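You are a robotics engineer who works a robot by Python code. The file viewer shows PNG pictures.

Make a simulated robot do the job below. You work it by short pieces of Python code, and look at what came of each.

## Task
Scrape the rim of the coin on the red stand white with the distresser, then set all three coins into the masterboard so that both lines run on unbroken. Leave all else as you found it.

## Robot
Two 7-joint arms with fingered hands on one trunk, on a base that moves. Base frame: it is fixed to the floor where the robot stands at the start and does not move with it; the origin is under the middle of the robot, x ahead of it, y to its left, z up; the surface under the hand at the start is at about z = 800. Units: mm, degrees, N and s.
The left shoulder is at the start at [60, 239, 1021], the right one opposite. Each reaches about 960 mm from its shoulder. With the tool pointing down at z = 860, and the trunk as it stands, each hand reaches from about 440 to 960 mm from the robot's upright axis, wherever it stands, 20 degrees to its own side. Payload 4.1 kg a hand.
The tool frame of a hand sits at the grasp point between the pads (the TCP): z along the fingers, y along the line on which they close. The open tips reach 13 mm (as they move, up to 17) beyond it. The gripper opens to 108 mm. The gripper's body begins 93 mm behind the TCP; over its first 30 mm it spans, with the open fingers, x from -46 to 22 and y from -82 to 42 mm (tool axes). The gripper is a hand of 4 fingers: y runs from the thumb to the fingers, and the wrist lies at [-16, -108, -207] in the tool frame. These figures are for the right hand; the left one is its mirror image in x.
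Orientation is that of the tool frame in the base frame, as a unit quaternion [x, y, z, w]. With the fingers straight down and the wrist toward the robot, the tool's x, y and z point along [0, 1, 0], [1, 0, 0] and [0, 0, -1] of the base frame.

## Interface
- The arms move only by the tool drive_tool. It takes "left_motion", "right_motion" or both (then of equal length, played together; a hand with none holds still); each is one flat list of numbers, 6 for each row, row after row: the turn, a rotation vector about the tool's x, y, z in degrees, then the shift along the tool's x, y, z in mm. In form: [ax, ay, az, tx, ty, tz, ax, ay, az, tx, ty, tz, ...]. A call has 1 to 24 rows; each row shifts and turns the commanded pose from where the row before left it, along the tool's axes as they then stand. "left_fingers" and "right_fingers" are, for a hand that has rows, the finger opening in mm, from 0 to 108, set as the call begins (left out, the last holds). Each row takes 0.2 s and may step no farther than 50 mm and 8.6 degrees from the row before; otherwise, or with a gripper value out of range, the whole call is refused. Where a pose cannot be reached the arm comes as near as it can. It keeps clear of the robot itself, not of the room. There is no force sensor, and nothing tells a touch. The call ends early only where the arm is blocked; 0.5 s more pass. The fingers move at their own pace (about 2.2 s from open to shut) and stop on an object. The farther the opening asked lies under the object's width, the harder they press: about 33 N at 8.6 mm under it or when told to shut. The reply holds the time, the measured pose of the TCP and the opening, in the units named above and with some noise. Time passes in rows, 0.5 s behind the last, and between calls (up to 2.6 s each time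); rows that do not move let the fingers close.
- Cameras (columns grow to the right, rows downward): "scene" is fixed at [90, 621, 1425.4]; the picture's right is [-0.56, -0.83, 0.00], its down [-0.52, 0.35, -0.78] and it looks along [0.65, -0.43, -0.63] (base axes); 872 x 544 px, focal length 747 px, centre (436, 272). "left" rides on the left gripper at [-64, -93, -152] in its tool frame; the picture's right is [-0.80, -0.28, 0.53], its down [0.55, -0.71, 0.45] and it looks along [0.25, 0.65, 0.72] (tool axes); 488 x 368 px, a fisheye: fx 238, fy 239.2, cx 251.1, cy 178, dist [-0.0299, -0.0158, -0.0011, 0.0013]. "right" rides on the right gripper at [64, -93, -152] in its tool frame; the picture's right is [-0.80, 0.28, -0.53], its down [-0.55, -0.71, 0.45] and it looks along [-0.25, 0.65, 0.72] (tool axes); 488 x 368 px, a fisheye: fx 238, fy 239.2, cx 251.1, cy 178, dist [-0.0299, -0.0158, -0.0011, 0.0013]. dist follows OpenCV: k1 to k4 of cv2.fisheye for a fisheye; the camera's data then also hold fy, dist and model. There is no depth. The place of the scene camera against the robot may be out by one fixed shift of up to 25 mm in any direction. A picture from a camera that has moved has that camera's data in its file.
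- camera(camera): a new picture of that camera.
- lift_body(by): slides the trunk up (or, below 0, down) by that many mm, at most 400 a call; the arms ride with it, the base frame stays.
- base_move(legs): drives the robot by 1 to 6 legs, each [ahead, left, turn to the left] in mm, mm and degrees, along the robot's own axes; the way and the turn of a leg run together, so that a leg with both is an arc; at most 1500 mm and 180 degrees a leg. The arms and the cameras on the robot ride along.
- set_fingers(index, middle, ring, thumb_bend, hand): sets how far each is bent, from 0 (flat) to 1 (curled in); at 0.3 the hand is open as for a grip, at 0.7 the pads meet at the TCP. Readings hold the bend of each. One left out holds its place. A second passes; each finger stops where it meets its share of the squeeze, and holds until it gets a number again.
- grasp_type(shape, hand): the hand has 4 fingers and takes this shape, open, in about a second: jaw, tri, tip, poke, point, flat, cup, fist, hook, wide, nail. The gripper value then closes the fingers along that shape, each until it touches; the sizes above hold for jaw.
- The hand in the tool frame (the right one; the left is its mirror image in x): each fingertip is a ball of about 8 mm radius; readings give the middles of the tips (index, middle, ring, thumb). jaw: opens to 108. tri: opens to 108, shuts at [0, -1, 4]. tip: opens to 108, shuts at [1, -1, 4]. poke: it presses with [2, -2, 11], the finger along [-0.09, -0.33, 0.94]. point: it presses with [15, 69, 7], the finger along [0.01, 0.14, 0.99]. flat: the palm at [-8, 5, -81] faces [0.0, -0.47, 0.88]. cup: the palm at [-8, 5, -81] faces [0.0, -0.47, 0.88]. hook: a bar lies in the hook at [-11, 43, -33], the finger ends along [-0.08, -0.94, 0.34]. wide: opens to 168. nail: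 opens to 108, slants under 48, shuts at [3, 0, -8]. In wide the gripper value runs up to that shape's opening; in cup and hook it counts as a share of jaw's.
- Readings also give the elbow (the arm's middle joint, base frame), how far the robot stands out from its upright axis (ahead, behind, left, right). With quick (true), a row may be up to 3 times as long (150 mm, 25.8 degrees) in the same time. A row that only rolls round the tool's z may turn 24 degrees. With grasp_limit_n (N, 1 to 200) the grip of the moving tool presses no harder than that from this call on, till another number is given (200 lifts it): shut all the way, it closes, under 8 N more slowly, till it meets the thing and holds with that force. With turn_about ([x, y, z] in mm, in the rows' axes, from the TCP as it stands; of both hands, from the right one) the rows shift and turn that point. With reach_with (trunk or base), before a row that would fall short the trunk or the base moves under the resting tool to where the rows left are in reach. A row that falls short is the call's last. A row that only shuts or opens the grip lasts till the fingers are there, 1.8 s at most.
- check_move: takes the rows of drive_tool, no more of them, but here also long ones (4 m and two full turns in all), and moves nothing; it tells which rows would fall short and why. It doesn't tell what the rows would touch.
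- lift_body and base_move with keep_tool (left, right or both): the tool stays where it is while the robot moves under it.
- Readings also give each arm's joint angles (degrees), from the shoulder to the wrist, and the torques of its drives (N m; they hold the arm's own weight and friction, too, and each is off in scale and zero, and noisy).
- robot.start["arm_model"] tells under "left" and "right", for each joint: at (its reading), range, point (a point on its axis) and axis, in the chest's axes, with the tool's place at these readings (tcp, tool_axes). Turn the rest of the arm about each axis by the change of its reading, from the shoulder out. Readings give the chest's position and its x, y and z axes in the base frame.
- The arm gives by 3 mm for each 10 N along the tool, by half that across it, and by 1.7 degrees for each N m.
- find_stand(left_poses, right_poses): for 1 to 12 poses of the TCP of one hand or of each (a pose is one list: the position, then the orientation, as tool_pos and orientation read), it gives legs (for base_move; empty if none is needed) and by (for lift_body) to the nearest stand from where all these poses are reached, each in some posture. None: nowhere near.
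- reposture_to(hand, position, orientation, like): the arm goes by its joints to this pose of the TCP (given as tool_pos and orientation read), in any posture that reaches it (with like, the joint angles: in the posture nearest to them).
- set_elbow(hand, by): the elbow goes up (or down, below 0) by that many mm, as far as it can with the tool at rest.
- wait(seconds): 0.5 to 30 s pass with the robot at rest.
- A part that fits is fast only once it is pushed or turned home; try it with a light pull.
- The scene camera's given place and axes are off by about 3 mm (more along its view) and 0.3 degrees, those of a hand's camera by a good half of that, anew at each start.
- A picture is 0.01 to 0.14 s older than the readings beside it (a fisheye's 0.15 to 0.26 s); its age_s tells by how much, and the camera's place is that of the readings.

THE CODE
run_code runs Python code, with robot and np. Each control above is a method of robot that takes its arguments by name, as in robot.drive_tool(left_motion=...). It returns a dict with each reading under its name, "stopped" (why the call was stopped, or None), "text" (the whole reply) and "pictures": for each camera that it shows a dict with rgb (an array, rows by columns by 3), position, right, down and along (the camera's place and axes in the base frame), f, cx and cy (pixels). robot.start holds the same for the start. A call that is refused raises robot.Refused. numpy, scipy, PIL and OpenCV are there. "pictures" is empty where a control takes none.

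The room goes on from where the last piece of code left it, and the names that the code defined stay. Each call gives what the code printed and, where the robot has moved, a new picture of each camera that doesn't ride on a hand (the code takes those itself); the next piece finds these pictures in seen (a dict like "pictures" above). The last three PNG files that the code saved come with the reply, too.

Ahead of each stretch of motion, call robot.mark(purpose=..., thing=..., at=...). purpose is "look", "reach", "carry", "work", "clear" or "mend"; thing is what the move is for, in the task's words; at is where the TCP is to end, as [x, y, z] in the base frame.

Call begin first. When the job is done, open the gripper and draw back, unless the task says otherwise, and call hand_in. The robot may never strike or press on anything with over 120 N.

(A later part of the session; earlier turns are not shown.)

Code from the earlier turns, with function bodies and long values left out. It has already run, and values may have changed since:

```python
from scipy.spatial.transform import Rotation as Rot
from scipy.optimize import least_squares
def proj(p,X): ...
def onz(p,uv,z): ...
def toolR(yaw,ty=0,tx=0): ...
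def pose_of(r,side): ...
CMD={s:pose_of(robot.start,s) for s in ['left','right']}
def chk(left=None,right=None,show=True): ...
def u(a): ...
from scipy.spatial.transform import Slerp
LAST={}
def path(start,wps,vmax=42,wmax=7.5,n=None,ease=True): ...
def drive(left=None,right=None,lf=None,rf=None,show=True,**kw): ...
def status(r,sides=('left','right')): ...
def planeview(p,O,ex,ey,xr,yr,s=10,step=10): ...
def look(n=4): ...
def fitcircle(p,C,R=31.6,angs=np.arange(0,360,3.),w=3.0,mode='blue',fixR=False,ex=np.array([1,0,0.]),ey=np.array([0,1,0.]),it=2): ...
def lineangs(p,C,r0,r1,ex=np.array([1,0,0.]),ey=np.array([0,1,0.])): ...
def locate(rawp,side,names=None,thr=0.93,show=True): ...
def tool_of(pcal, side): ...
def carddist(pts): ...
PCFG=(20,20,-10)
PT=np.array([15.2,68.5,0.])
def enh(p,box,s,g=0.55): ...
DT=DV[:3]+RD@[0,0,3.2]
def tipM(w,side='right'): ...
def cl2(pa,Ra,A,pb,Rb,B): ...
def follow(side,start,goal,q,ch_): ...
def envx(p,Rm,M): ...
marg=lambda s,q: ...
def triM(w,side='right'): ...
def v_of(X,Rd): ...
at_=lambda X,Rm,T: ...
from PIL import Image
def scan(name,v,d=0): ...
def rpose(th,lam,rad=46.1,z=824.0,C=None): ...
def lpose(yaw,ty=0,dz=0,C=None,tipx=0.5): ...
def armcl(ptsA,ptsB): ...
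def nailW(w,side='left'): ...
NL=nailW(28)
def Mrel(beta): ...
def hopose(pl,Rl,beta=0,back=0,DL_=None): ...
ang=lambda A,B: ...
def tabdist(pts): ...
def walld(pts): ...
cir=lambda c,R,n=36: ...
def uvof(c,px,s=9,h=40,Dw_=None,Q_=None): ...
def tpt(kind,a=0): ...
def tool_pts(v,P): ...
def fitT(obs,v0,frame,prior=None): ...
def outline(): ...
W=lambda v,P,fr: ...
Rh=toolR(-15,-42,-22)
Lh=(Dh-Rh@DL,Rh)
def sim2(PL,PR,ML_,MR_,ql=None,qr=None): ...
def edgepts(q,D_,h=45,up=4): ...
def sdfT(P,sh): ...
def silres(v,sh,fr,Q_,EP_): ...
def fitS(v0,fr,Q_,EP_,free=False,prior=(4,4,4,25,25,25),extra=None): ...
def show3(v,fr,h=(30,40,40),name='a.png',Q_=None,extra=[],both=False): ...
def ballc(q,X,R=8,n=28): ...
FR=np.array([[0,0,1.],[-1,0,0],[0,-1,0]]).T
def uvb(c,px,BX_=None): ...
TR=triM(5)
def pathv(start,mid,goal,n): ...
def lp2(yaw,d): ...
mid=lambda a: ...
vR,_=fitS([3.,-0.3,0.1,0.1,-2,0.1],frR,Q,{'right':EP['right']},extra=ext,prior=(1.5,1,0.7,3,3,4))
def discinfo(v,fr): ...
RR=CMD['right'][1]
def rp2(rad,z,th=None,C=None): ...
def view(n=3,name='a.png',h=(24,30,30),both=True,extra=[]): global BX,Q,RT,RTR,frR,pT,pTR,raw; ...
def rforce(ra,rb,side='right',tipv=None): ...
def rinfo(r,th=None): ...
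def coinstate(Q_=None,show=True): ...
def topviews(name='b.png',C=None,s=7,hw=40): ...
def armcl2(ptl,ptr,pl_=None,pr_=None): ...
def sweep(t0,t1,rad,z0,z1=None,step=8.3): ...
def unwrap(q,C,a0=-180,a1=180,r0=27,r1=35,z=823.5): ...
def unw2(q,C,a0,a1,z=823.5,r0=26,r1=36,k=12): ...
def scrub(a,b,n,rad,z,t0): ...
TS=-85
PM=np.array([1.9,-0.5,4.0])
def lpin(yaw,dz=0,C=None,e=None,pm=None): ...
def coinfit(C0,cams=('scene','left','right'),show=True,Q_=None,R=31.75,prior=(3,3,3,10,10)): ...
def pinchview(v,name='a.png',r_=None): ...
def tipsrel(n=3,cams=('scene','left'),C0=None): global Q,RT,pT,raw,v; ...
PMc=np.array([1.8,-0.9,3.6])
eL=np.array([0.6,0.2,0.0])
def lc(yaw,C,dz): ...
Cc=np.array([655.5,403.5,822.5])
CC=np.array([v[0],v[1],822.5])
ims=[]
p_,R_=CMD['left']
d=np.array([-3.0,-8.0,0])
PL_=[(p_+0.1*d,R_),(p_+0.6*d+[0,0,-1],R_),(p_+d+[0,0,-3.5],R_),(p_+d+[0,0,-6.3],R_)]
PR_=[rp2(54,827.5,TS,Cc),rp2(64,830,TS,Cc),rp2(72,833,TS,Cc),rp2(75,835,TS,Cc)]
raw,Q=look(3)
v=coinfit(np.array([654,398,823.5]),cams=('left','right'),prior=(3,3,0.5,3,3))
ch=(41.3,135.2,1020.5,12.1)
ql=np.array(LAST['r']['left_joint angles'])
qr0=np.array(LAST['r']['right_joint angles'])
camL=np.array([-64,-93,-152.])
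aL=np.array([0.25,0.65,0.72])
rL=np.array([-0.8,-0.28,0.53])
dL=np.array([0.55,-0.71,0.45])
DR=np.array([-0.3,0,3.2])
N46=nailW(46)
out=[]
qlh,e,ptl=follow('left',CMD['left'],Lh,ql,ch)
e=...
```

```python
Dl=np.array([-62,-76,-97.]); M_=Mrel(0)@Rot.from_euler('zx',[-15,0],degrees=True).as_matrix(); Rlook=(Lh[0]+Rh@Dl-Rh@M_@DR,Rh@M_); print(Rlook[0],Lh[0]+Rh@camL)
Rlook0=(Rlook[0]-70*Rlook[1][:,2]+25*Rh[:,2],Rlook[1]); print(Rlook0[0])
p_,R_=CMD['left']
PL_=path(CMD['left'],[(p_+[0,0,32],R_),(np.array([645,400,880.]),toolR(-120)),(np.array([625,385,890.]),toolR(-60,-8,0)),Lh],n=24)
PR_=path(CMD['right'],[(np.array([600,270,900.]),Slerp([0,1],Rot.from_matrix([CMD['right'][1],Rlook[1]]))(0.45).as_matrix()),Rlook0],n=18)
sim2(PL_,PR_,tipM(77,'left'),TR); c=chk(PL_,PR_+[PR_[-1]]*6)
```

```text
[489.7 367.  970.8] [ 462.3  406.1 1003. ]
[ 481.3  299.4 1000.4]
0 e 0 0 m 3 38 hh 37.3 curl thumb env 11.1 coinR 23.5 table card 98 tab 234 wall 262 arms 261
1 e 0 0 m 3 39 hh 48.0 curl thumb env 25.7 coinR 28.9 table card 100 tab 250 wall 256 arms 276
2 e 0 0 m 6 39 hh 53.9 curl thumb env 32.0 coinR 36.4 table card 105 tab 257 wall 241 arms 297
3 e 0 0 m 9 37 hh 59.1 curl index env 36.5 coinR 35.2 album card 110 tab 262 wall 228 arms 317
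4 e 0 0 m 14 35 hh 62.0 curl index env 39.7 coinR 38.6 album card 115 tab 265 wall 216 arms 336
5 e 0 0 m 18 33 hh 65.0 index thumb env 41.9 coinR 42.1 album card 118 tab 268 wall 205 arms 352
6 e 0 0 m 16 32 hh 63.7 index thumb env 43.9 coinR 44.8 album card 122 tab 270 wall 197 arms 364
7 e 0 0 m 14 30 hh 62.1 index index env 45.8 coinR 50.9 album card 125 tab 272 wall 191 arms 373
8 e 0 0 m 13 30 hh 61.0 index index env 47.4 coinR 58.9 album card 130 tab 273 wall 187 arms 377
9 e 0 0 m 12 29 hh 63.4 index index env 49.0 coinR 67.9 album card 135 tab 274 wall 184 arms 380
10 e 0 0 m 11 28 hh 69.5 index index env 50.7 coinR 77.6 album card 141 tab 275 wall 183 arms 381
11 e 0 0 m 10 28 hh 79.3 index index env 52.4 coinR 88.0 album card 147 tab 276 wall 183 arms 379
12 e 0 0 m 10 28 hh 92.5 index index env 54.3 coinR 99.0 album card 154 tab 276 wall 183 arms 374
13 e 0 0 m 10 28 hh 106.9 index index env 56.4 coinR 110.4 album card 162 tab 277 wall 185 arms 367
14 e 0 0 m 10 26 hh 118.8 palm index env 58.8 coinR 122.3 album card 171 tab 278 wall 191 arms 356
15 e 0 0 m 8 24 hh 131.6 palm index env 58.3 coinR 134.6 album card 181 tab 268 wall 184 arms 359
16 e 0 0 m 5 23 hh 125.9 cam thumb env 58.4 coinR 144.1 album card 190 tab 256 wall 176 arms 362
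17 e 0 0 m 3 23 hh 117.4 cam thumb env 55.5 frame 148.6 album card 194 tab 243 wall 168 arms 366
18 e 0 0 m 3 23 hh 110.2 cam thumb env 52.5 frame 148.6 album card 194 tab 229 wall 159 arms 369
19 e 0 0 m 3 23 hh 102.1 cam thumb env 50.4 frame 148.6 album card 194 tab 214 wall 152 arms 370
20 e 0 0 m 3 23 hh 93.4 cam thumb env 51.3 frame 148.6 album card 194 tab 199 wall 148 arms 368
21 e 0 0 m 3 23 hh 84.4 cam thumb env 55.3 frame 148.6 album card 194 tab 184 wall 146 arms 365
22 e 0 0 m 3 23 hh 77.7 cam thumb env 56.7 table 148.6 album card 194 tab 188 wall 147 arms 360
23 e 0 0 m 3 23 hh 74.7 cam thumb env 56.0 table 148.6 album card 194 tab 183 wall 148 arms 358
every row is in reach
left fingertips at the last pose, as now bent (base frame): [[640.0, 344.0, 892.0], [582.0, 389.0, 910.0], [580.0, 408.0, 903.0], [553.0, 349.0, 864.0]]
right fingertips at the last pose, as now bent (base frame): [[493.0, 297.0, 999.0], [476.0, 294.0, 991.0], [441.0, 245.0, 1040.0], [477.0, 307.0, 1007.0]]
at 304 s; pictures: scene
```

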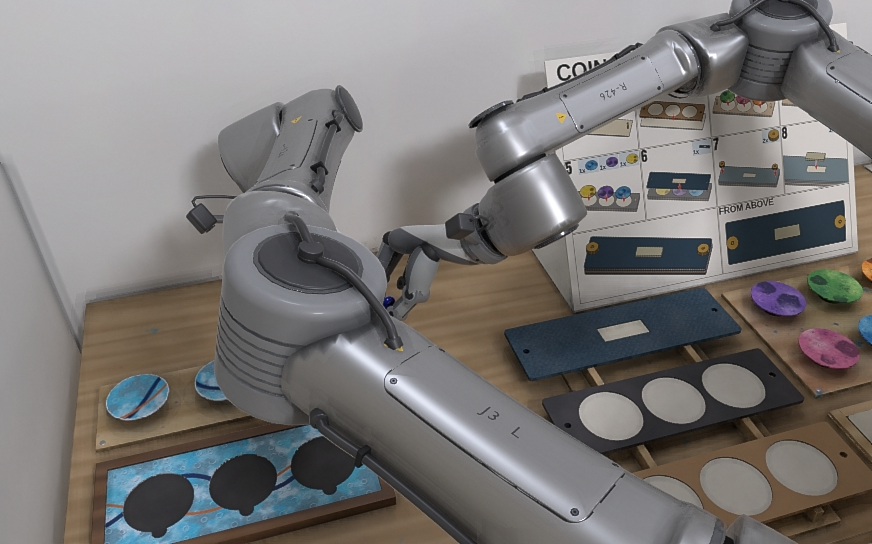

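```python
import inspect
raw,Q=look(4)
Image.fromarray(raw['scene']['rgb']).resize((1744,1088),Image.LANCZOS).save('a.png')
Image.fromarray(np.hstack([raw['left']['rgb'],raw['right']['rgb']])).resize((1800,679),Image.LANCZOS).save('b.png')
status(LAST['r'])
print(robot.start.keys())
print(robot.start['text'][:3000] if 'text' in robot.start else '')
```

```text
t 304.0 stopped None chest [41.3, 135.2, 1020.5]
left [651.8 396.2 826.6] err [ 1.  -0.8  1.8] rot [ 0.2 -0.1 -0.1] w 77.2 tips [[-0.5, 46.0, 4.1], [9.3, -4.0, -50.3], [27.2, -9.0, -60.3], [5.0, -44.8, 2.9]] bend [0.42, 0.93, 0.95, 0.41] 
   q [94.6, 30.1, -86.5, 58.5, 129.6, -111.9, -134.4] tau [28.16, 8.39, 9.33, -2.26, -0.25, -0.8, 0.05]
right [660.5 328.7 840.4] err [-1.6 -0.9  3. ] rot [-0.1  0.1 -0.1] w 3.9 tips [[9.7, 9.5, 3.9], [-9.6, 8.0, 3.6], [-27.7, -4.9, -70.6], [0.9, -9.9, 2.8]] bend [0.69, 0.69, 1.0, 0.68] 
   q [93.0, 42.9, -83.8, 100.6, -126.2, 53.9, -64.7] tau [30.25, 5.81, 8.06, -0.3, -0.08, -0.62, -0.03]
dict_keys(['stopped', 'text', 'time', 'left_tool_pos', 'left_orientation', 'left_gripper_width', 'left_shape', 'left_bend', 'left_fingertips', 'left_joint angles', 'left_joint torques', 'left_elbow', 'right_tool_pos', 'right_orientation', 'right_gripper_width', 'right_shape', 'right_bend', 'right_fingertips', 'right_joint angles', 'right_joint torques', 'right_elbow', 'trunk travel left (down, up)', 'robot x, y, heading', 'stands out', 'chest position', 'chest axes', 'pictures', 'arm_model'])
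time: 0.0
left_tool_pos: [383.7, 554.1, 945.8]
left_orientation: [0.707, 0.707, 0.0, -0.001]
left_gripper_width: 107.5
left_shape: jaw
left_bend: [0.3, 0.3, 0.3, 0.3]
left_fingertips: [[-9.5, 61.0, 4.4], [10.3, 61.6, 3.5], [28.7, 61.6, 0.4], [7.0, -60.5, 2.1]]
left_joint angles: [-26.4, 74.9, 58.2, 131.9, 86.7, -88.4, 23.6]
left_joint torques: [4.5, 17.19, 10.19, -0.61, -1.05, 0.56, 0.08]
left_elbow: [-5.9, 610.9, 958.5]
right_tool_pos: [551.7, 105.2, 938.7]
right_orientation: [0.707, 0.707, -0.001, 0.0]
right_gripper_width: 107.6
right_shape: jaw
right_bend: [0.3, 0.3, 0.3, 0.3]
right_fingertips: [[9.0, 60.2, 4.6], [-9.7, 61.7, 3.7], [-28.2, 62.3, -0.2], [-6.5, -61.1, 1.4]]
right_joint angles: [99.0, 26.7, -62.9, 95.2, -115.1, 98.4, -95.3]
right_joint torques: [29.59, 5.6, 7.06, -0.46, -0.17, -0.22, -0.05]
right_elbow: [465.6, -244.6, 1125.0]
trunk travel left (down, up): [-525.0, 415.0]
robot x, y, heading: [-0.2, 3.4, 0.2]
stands out: [634.0, 289.0, 682.0, 318.0]
chest position: [2.8, 2.2, 1018.7]
chest axes: [[1.0, 0.0, -0.0029], [0.0, 1.0, -0.0024], [0.0029, 0.0024, 1.0]]
at 304 s; pictures: a.png, b.png
```

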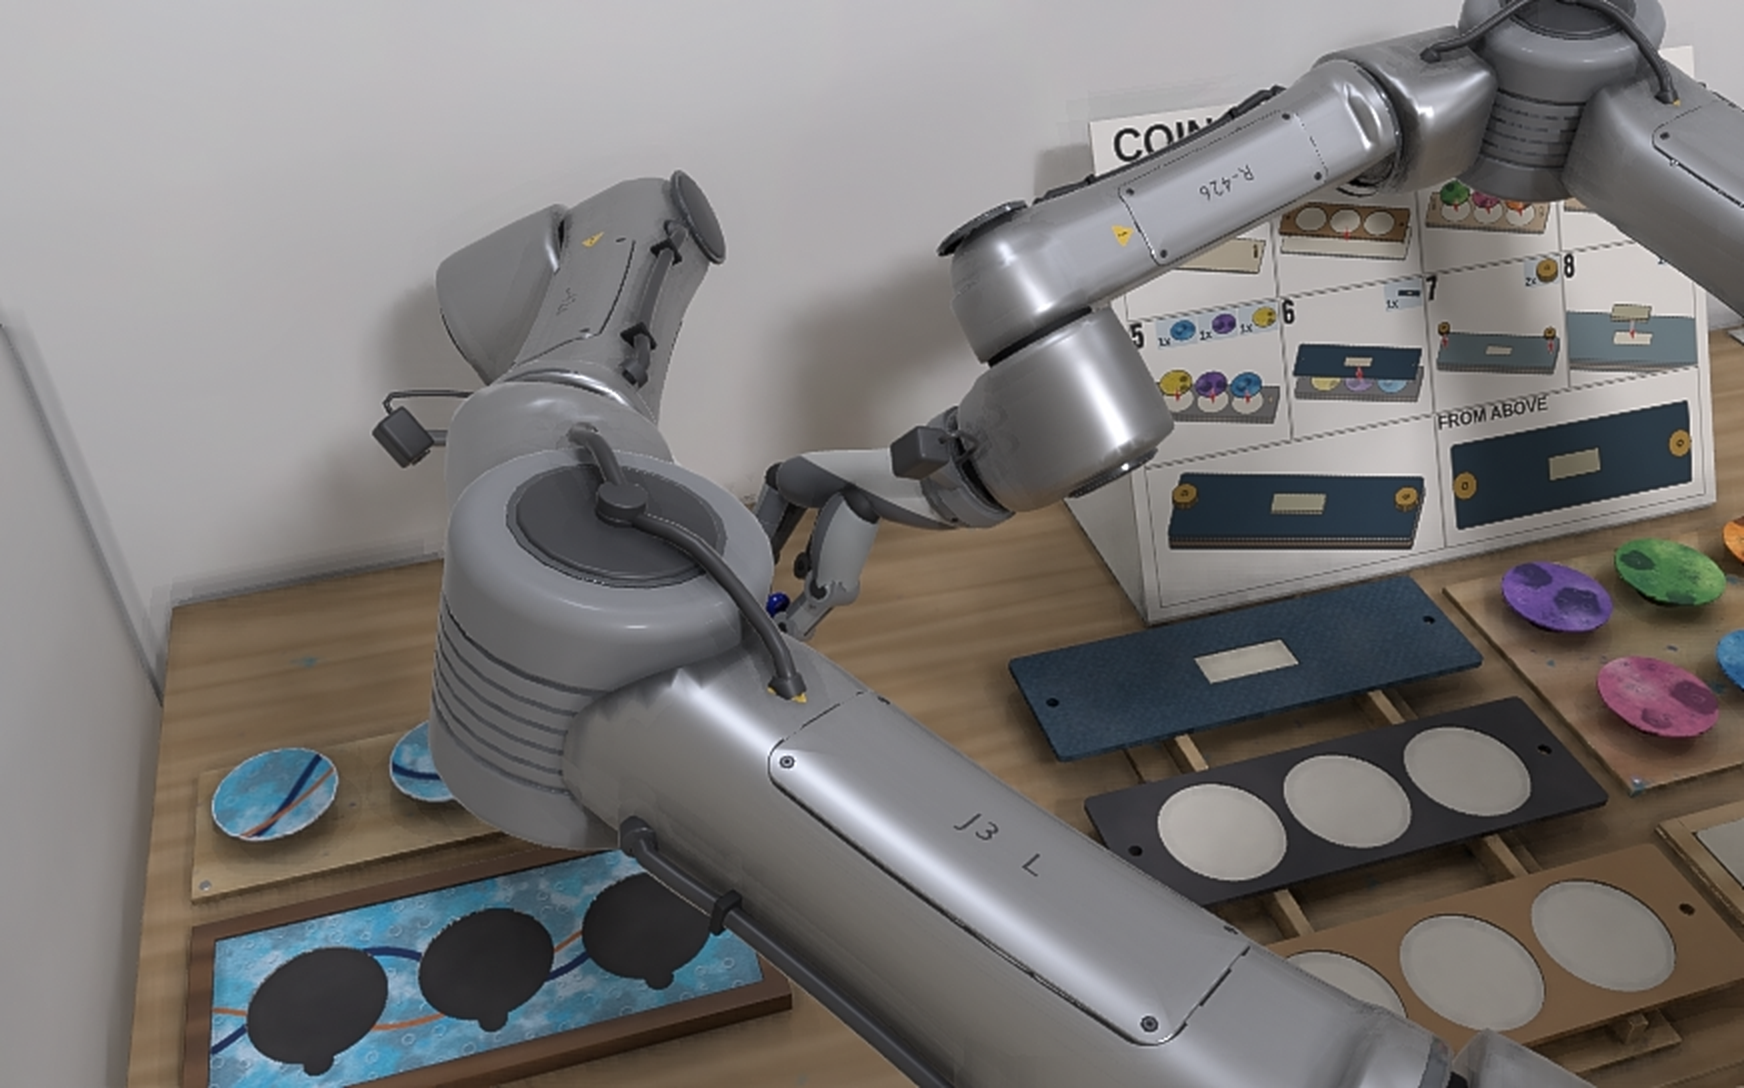

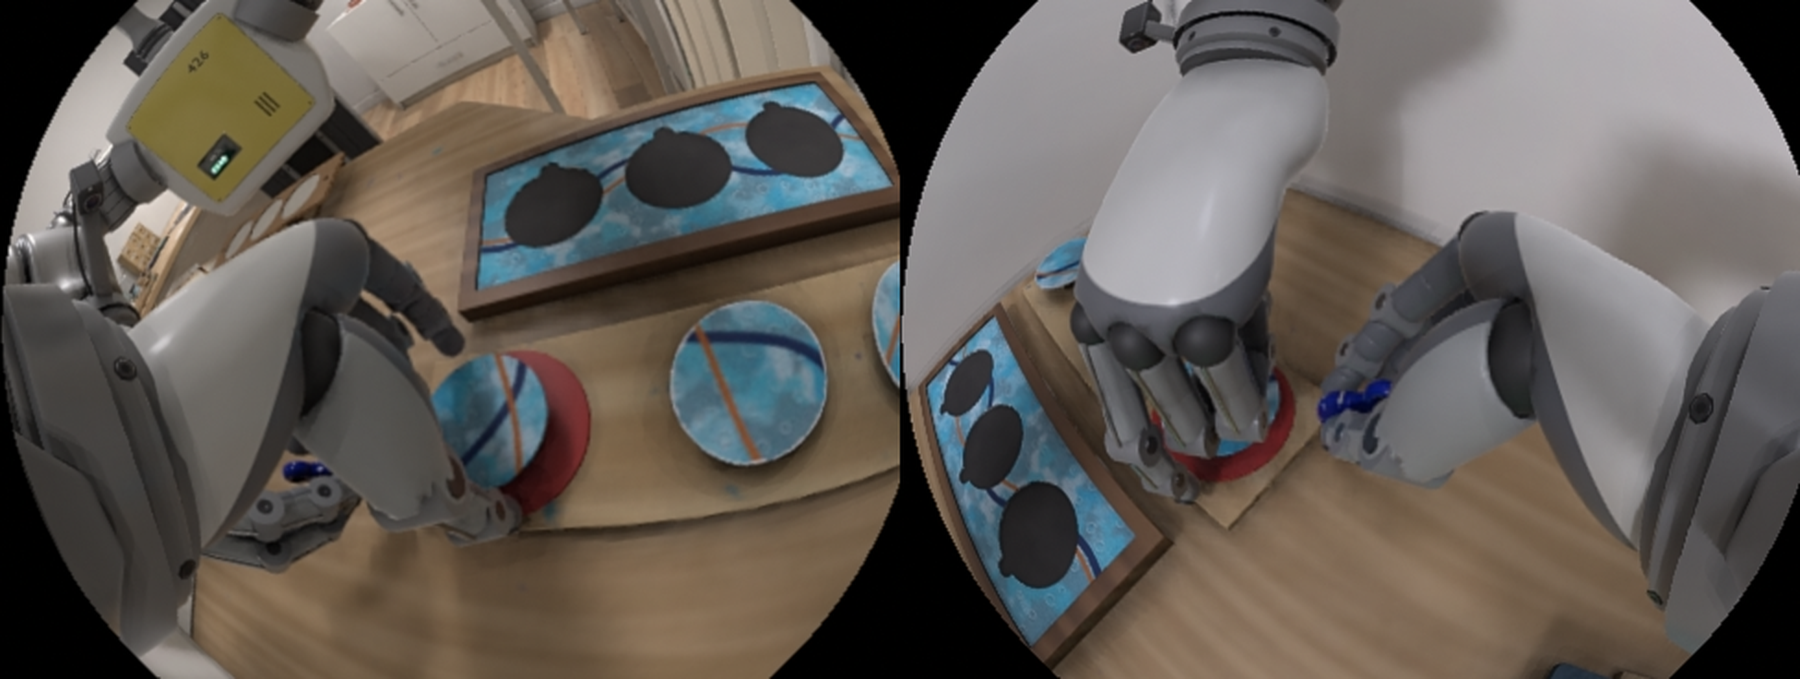

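```python
print(len(PL_),len(PR_), PL_[-1][0], PR_[-1][0], Rlook[0])
chk(PL_,list(PR_)+[PR_[-1]]*(len(PL_)-len(PR_)))
ql,qr=sim2(PL_,PR_,tipM if not callable(tipM) else tipM(77),TR) if False else (None,None)
print(type(tipM),type(TR),type(NL),type(nailW),type(triM))
```

```text
24 18 [594.5 346.4 881.4] [ 481.3  299.4 1000.4] [489.7 367.  970.8]
every row is in reach
left fingertips at the last pose, as now bent (base frame): [[640.0, 344.0, 892.0], [582.0, 389.0, 910.0], [580.0, 408.0, 903.0], [553.0, 349.0, 864.0]]
right fingertips at the last pose, as now bent (base frame): [[493.0, 297.0, 999.0], [476.0, 294.0, 991.0], [441.0, 245.0, 1040.0], [477.0, 307.0, 1007.0]]
<class 'function'> <class 'tuple'> <class 'tuple'> <class 'function'> <class 'function'>
at 304 s; pictures: scene
```

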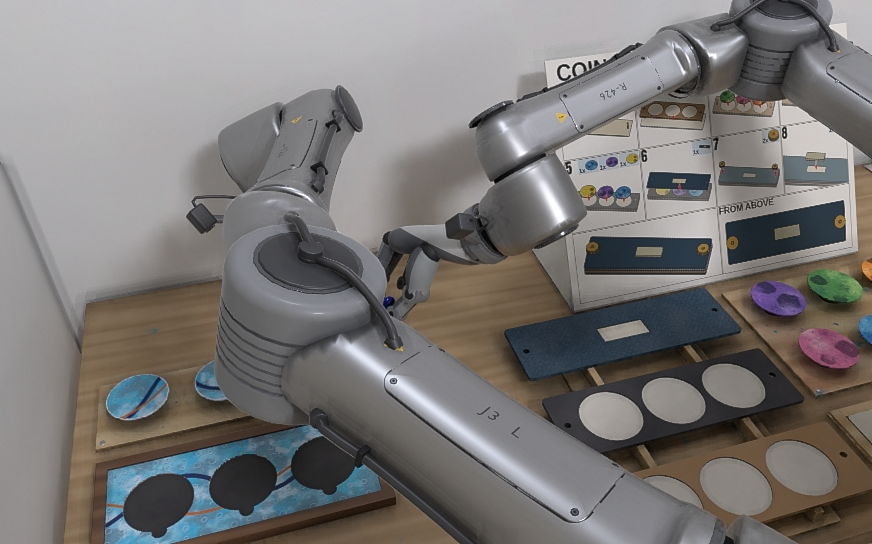

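```python
robot.mark(purpose='mend',thing='distresser',at=[float(x) for x in PL_[-1][0]])
r=drive(PL_,PR_)
raw,Q=look(4)
Image.fromarray(np.hstack([raw['left']['rgb'],raw['right']['rgb']])).resize((1800,679),Image.LANCZOS).save('b.png')
```

```text
t 310.1 stopped None chest [40.6, 137.1, 1022.4]
left [595.1 346.7 882.6] err [0.6 0.3 1.2] rot [ 0.  -0.1 -0. ] w 77.3 tips [[-0.5, 46.0, 4.1], [9.3, -4.0, -50.3], [27.2, -9.0, -60.3], [5.0, -44.8, 2.9]] bend [0.41, 0.93, 0.95, 0.41] 
   q [115.6, 67.0, -125.5, 129.1, 154.8, 24.5, 1.8] tau [19.71, 1.74, 9.66, -2.5, -0.48, 0.66, 0.05]
right [ 480.3  298.3 1003.9] err [-1.  -1.1  3.5] rot [-0.1  0.1  0. ] w 4.3 tips [[9.5, 9.7, 3.8], [-9.6, 8.0, 3.6], [-27.7, -4.9, -70.6], [0.9, -9.9, 2.8]] bend [0.69, 0.69, 1.0, 0.68] 
   q [107.6, 39.9, -66.1, 114.8, -91.0, 92.2, 8.1] tau [24.94, 4.68, 5.95, -2.39, 0.21, 0.2, -0.01]
at 310 s; pictures: scene, b.png
```

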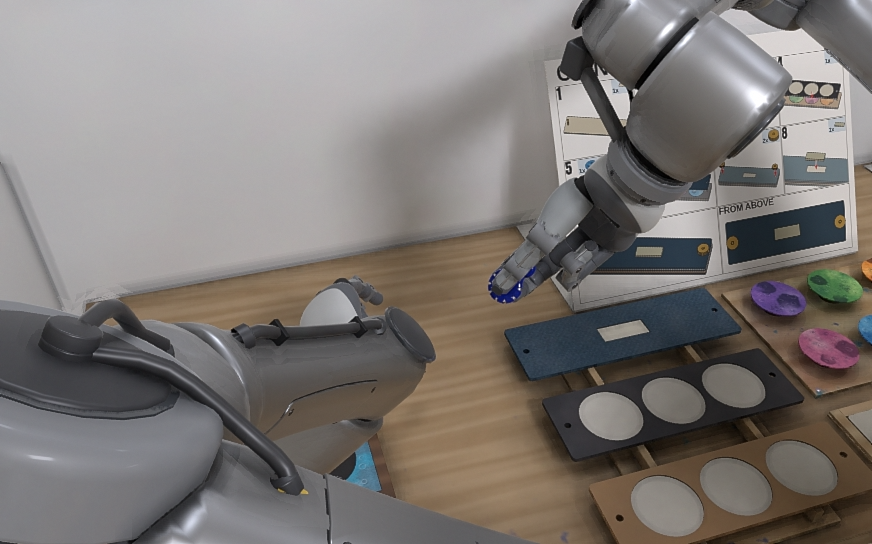

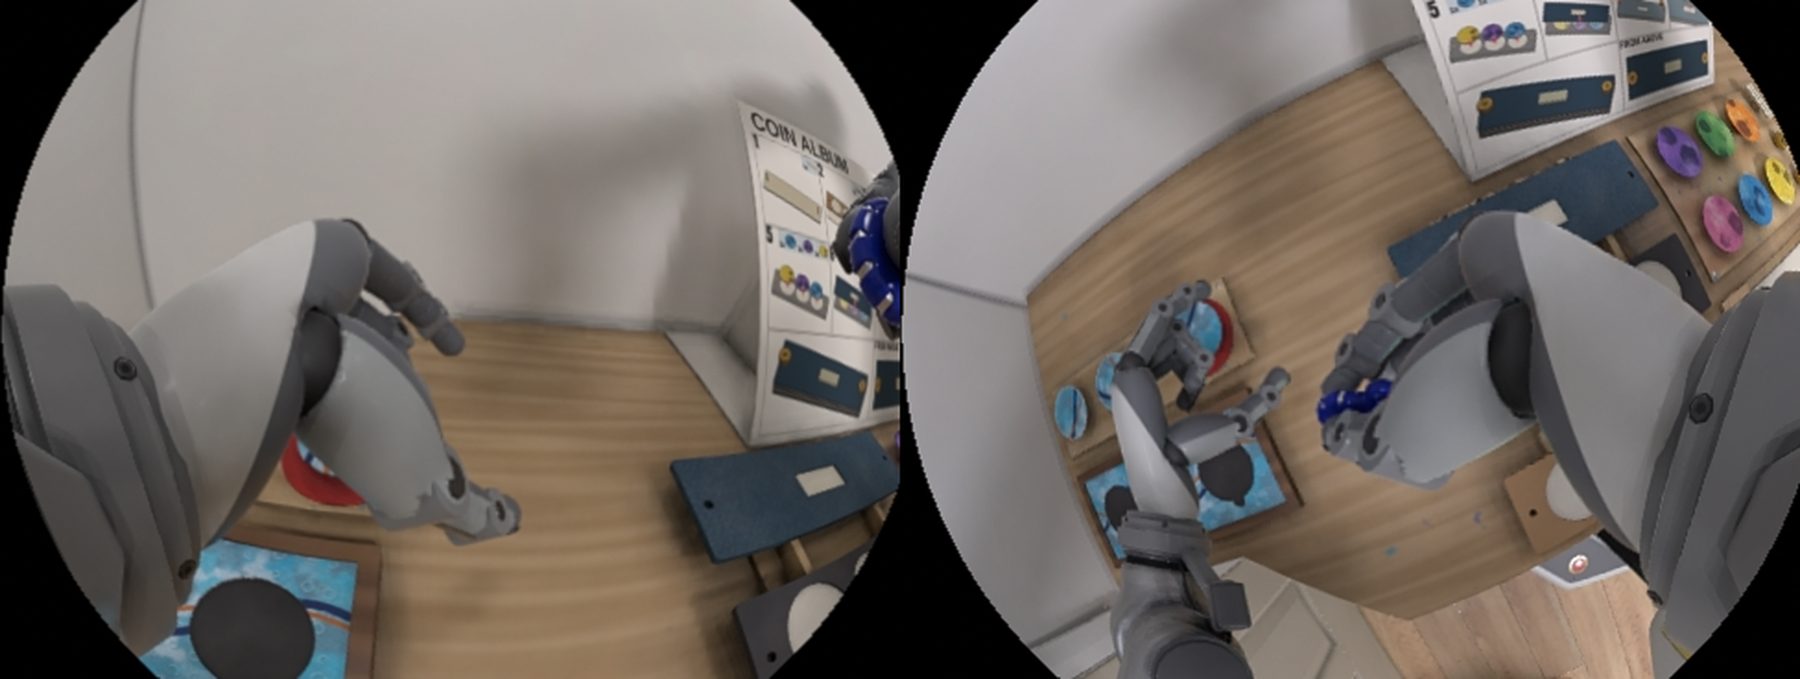

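```python
raw,Q=look(12)
a=Image.fromarray(raw['scene']['rgb']).crop((480,255,540,315)).resize((900,900),Image.BICUBIC)
b=Image.fromarray(raw['left']['rgb']).crop((408,100,488,190)).resize((800,900),Image.BICUBIC)
A=np.hstack([np.array(a),np.array(b)]).astype(float)
A=(255*(A/255)**0.7).astype(np.uint8)
Image.fromarray(A).save('a.png')
print(Q['left']['position'], pose_of(LAST['r'],'right')[0], np.linalg.norm(Q['left']['position']-pose_of(LAST['r'],'right')[0]))
```

```text
[ 462.1  408.6 1006.1] [ 480.3  298.3 1003.9] 111.78880992935686
at 310 s; pictures: a.png
```

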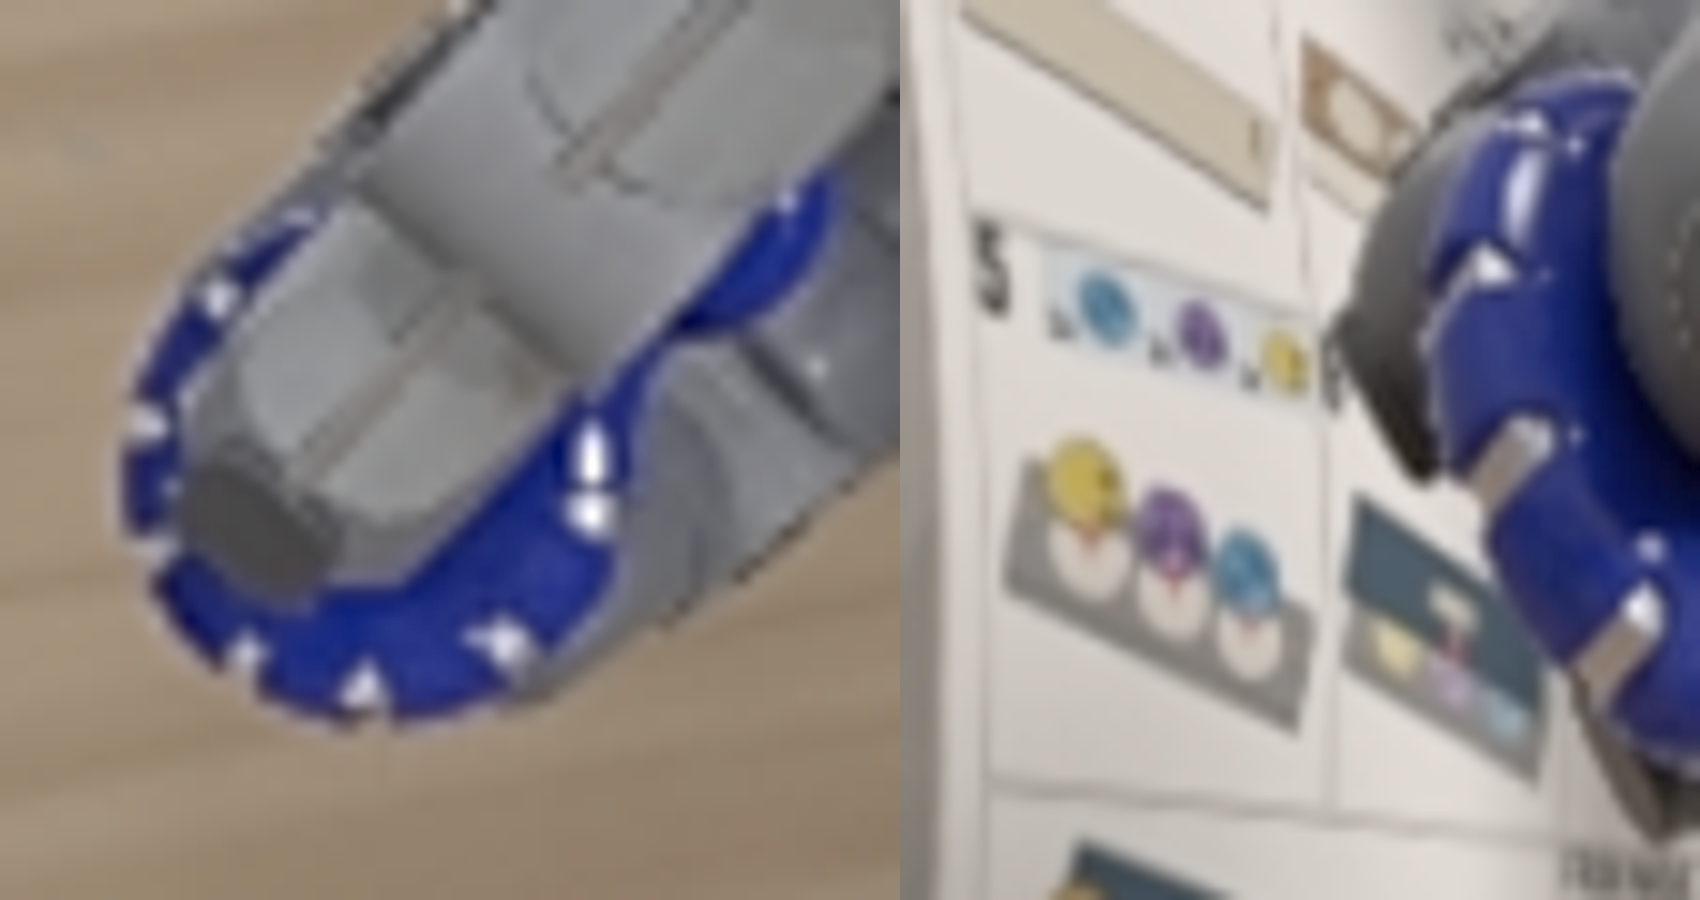

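```python
P=path(CMD['right'],[Rlook])
chk(None,P)
ql,qr=sim2([CMD['left']],P,tipM(77),TR)
print(Rlook[1].round(2), CMD['right'][1].round(2))
print(np.linalg.norm(Q['left']['position']-Rlook[0]), proj(Q['left'],Rlook[0]))
```

```text
every row is in reach
right fingertips at the last pose, as now bent (base frame): [[502.0, 365.0, 969.0], [484.0, 362.0, 961.0], [450.0, 313.0, 1011.0], [486.0, 375.0, 977.0]]
0 e 0 0 m 10 23 hh 76.8 flange thumb env 61.3 table 145.2 album card 195 tab 183 wall 158 arms 343
1 e 0 0 m 10 24 hh 52.2 flange thumb env 61.3 table 138.4 album card 196 tab 183 wall 158 arms 318
2 e 0 0 m 10 25 hh 28.1 flange thumb env 61.3 table 130.6 album card 197 tab 183 wall 158 arms 293
3 e 0 0 m 10 25 hh 17.3 flange thumb env 61.3 table 127.7 album card 198 tab 183 wall 158 arms 281
[[ 0.9  0.4  0.2]
 [ 0.2 -0.7  0.7]
 [ 0.5 -0.6 -0.7]] [[ 0.9  0.4  0.2]
 [ 0.2 -0.7  0.7]
 [ 0.5 -0.6 -0.7]]
61.119203712862785 [[361.3 235.2]]
at 310 s; pictures: scene
```

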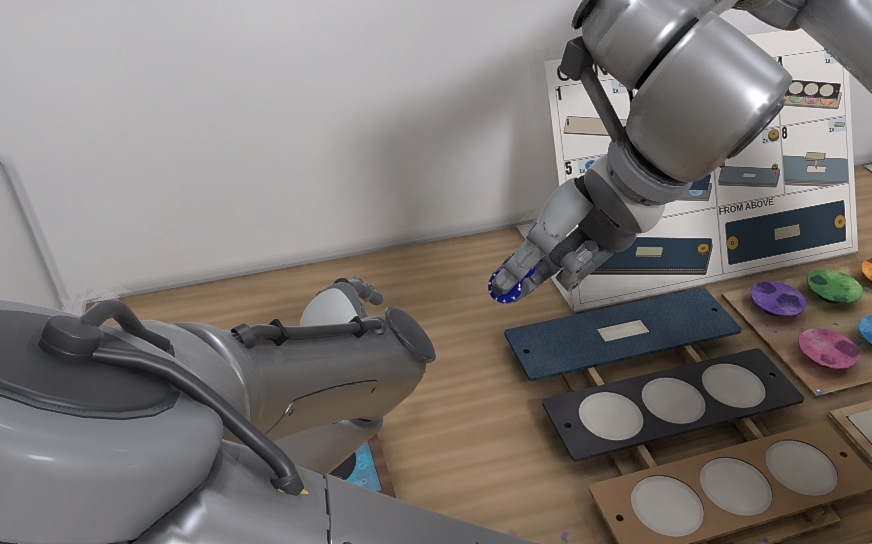

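```python
goal=(CMD['right'][0]+0.92*(Rlook[0]-CMD['right'][0]),Rlook[1])
robot.mark(purpose='look',thing='distresser',at=[float(x) for x in goal[0]])
r=drive(None,path(CMD['right'],[goal],n=5))
raw,Q=look(12)
uv=proj(Q['left'],pose_of(r,'right')[0])[0].astype(int); print(uv)
b=Image.fromarray(raw['left']['rgb']).crop((uv[0]-100,uv[1]-85,uv[0]+80,uv[1]+85)).resize((1260,1190),Image.BICUBIC)
A=np.array(b).astype(float);A=(255*(A/255)**0.7).astype(np.uint8)
Image.fromarray(A).save('a.png')
```

```text
t 311.6 stopped None chest [40.5, 137.6, 1022.4]
right [487.5 360.6 975.7] err [-1.5 -1.   2.5] rot [-0.1  0.1  0. ] w 4.3 tips [[9.5, 9.7, 3.8], [-9.6, 8.0, 3.6], [-27.7, -4.9, -70.6], [0.9, -9.9, 2.8]] bend [0.69, 0.69, 1.0, 0.68] 
   q [107.4, 30.8, -69.3, 106.2, -95.5, 90.5, 8.1] tau [25.69, 6.08, 6.99, -1.83, 0.22, -0.09, -0.08]
[389 219]
at 312 s; pictures: scene, a.png
```

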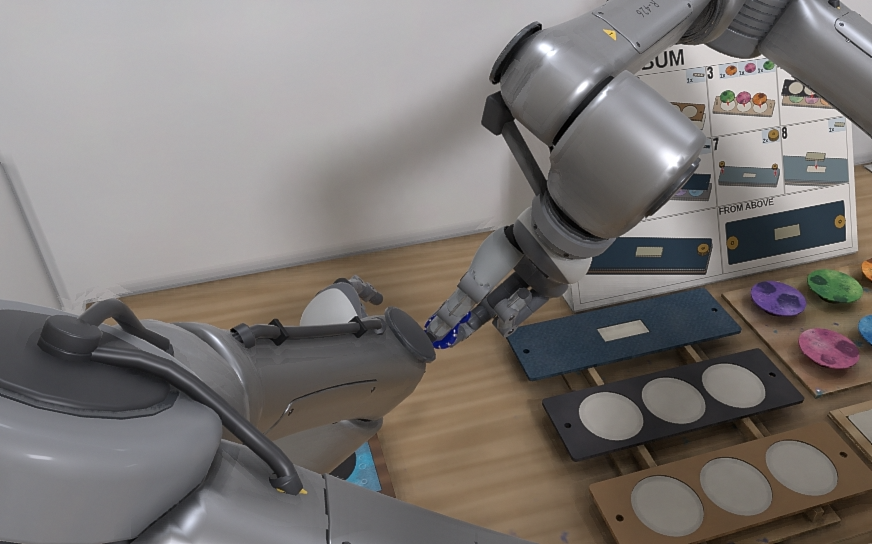

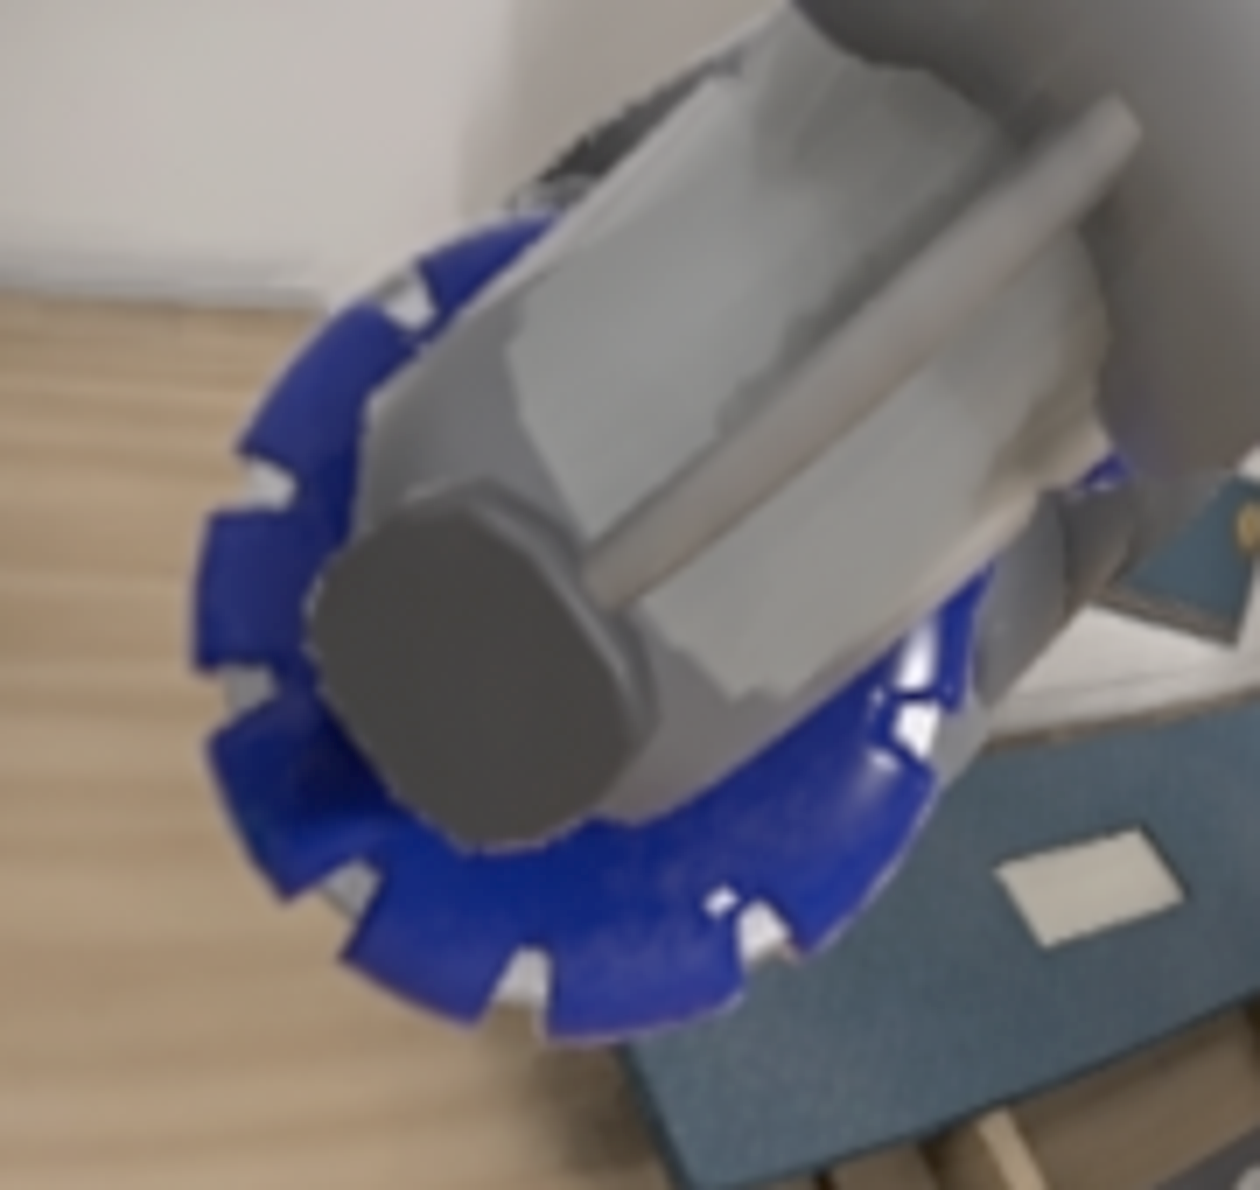

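```python
Qc=Q; rc=LAST['r']; pR,Rr=pose_of(rc,'right'); frR=(pR,Rr@FR)
cor=np.array([[(415,262),(368,300)],[(238,448),(210,515)],[(197,665),(208,742)],[(287,900),(340,958)],[(478,1025),(545,1035)],[(740,995),(805,950)],[(935,775),(955,700)]],float)
cuv=(cor+0.5)/7-0.5+[289,134]
for sgn in (1,-1):
    ang=sgn*np.array([90,54,18,-18,-54,-90,-126.])
    def res(x):
        hw=x[6]; A=np.radians(np.stack([ang+sgn*hw,ang-sgn*hw],1).ravel())
        P=np.stack([15*np.cos(A),15*np.sin(A),0*A],1)
        return np.r_[(proj(Qc['left'],W(x[:6],P,frR))-cuv.reshape(-1,2)).ravel()/0.6,(x[3:6]-vR[3:])/10]
    s=least_squares(res,np.r_[vR,5]); print(sgn,s.x.round(2),np.sqrt(np.mean(s.fun**2)).round(2))
    if s.cost<60: xs=s.x
fr2=(W(xs[:6],np.zeros((1,3)),frR)[0],frR[1]@Rot.from_rotvec(np.radians(xs[3:6])).as_matrix())
im=planeview(Qc['left'],fr2[0],fr2[1][:,0],fr2[1][:,1],(-20,20),(-20,20),s=25,step=5)
Image.fromarray((255*(im/255.)**0.7).astype(np.uint8)).save('a.png')
print('cam in disc frame',(Qc['left']['position']-fr2[0])@fr2[1])
```

```text
1 [   4.4   -2.7    2.4 -165.7    1.    14.     5.1] 3.37
-1 [ 4.3 -2.6  2.1 12.2  8.6 -0.7  5.1] 1.65
cam in disc frame [-4.1 15.3 57.8]
at 312 s; pictures: a.png
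```

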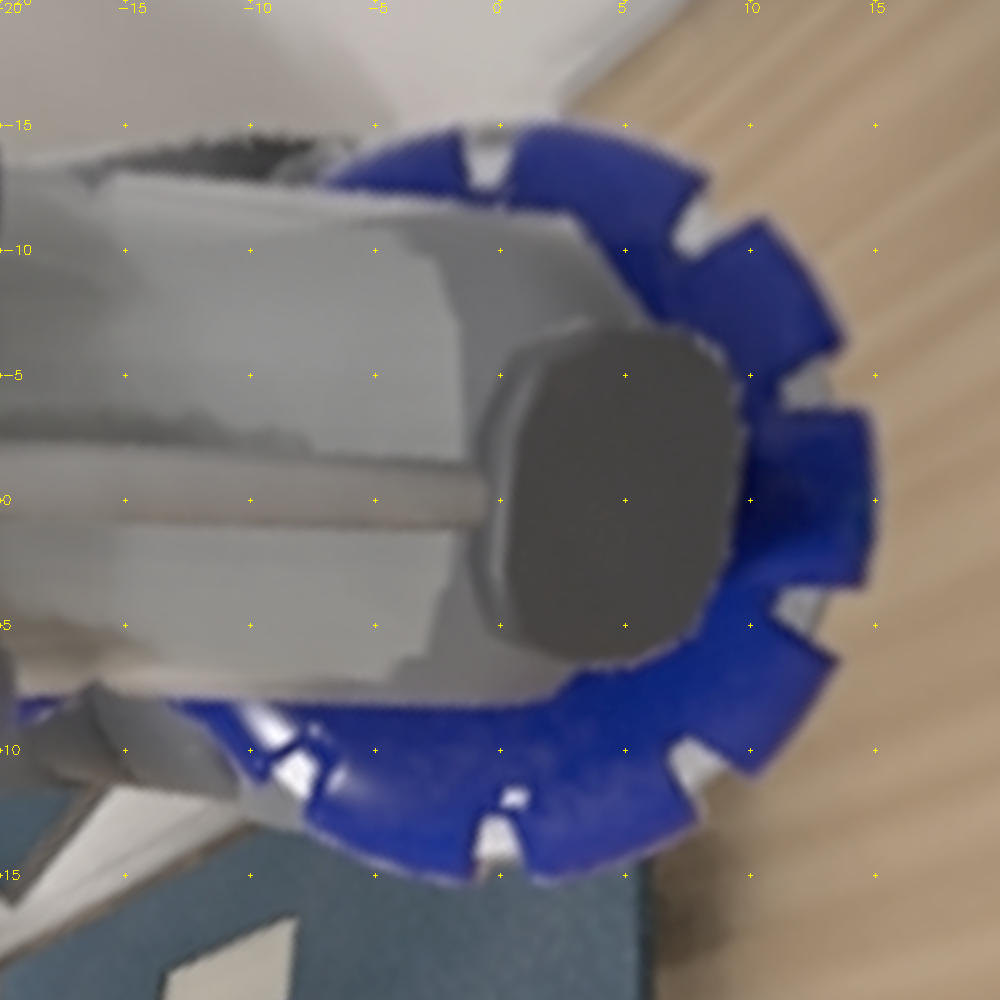

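```python
vR2=np.array([3.2,0.5,-0.2,-3.5,-2.0,0.0])
Rd=FR@Rot.from_rotvec(np.radians(vR2[3:])).as_matrix(); Dd=FR@vR2[:3]   # disc frame in right tool frame
print(Dd,Rd.round(3))
def rp3(th,p,rad,zn,C=None,notch=-18,psi=0):
    # p: pitch of the disc's nose below level; notch mouth at height zn, rad = distance of the notch mouth from the coin centre
    C=CC if C is None else C; n=-u(th+psi); Z=np.array([0,0,1.]); pr=np.radians(p)
    xd=np.cos(pr)*n-np.sin(pr)*Z; up=np.sin(pr)*n+np.cos(pr)*Z
    yd=-up if notch<0 else up; Rw=np.stack([xd,yd,np.cross(xd,yd)],1)
    m=15*np.array([np.cos(np.radians(notch)),np.sin(np.radians(notch)),0])
    D=np.array([C[0],C[1],0])+rad*u(th)+[0,0,zn]-Rw@m; Rm=Rw@Rd.T
    return D-Rm@Dd,Rm
CC=np.array([653.5,398.0,822.5])
print(rp3(-107,54,31.8,822.5,notch=-54),RR)
print(PT,PCFG,DT,eL,PM,PMc)
print(robot.start['arm_model']['right'])
```

```text
[-0.5  0.2  3.2] [[-0.  -1.  -0.1]
 [-0.   0.1 -1. ]
 [ 1.   0.  -0. ]]
(array([639.1, 351.9, 825.4]), array([[ 0.3,  0.9,  0.2],
       [ 0.8, -0.4,  0.6],
       [ 0.6, -0. , -0.8]])) [[ 0.3  0.9  0.2]
 [ 0.8 -0.3  0.5]
 [ 0.5  0.  -0.8]]
[15.2 68.5  0. ] (20, 20, -10) [-18.7  -3.5  -2.9] [0.6 0.2 0. ] [ 1.9 -0.5  4. ] [ 1.8 -0.9  3.6]
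{'at': [99.05, 26.67, -62.91, 95.18, -115.06, 98.42, -95.33], 'range': [[-66.0, 170.0], [-23.0, 147.0], [-147.0, 147.0], [2.0, 144.0], [-164.0, 164.0], [-115.0, 115.0], [-172.0, 172.0]], 'point': [[67.1, -168.1, 0.1], [88.5, -234.3, 24.0], [200.3, -247.2, 46.9], [463.5, -246.3, 106.5], [492.6, -143.1, 132.0], [437.5, 84.1, 132.2], [470.8, 84.2, 88.4]], 'axis': [[-0.0008, -0.956, 0.2932], [0.16, -0.2896, -0.9437], [0.9735, -0.112, 0.1994], [-0.2169, -0.1751, 0.9604], [-0.0156, 0.9843, 0.176], [-0.7923, 0.0952, -0.6027], [0.6056, 0.0031, -0.7957]], 'slides': [False, False, False, False, False, False, False], 'tcp': [546.7, 101.1, -74.2], 'tool_axes': [[0.0, 1.0, 0.0039], [1.0, 0.0, 0.0048], [0.0048, 0.0039, -1.0]]}
at 312 s; pictures: none, as the robot has not moved
```

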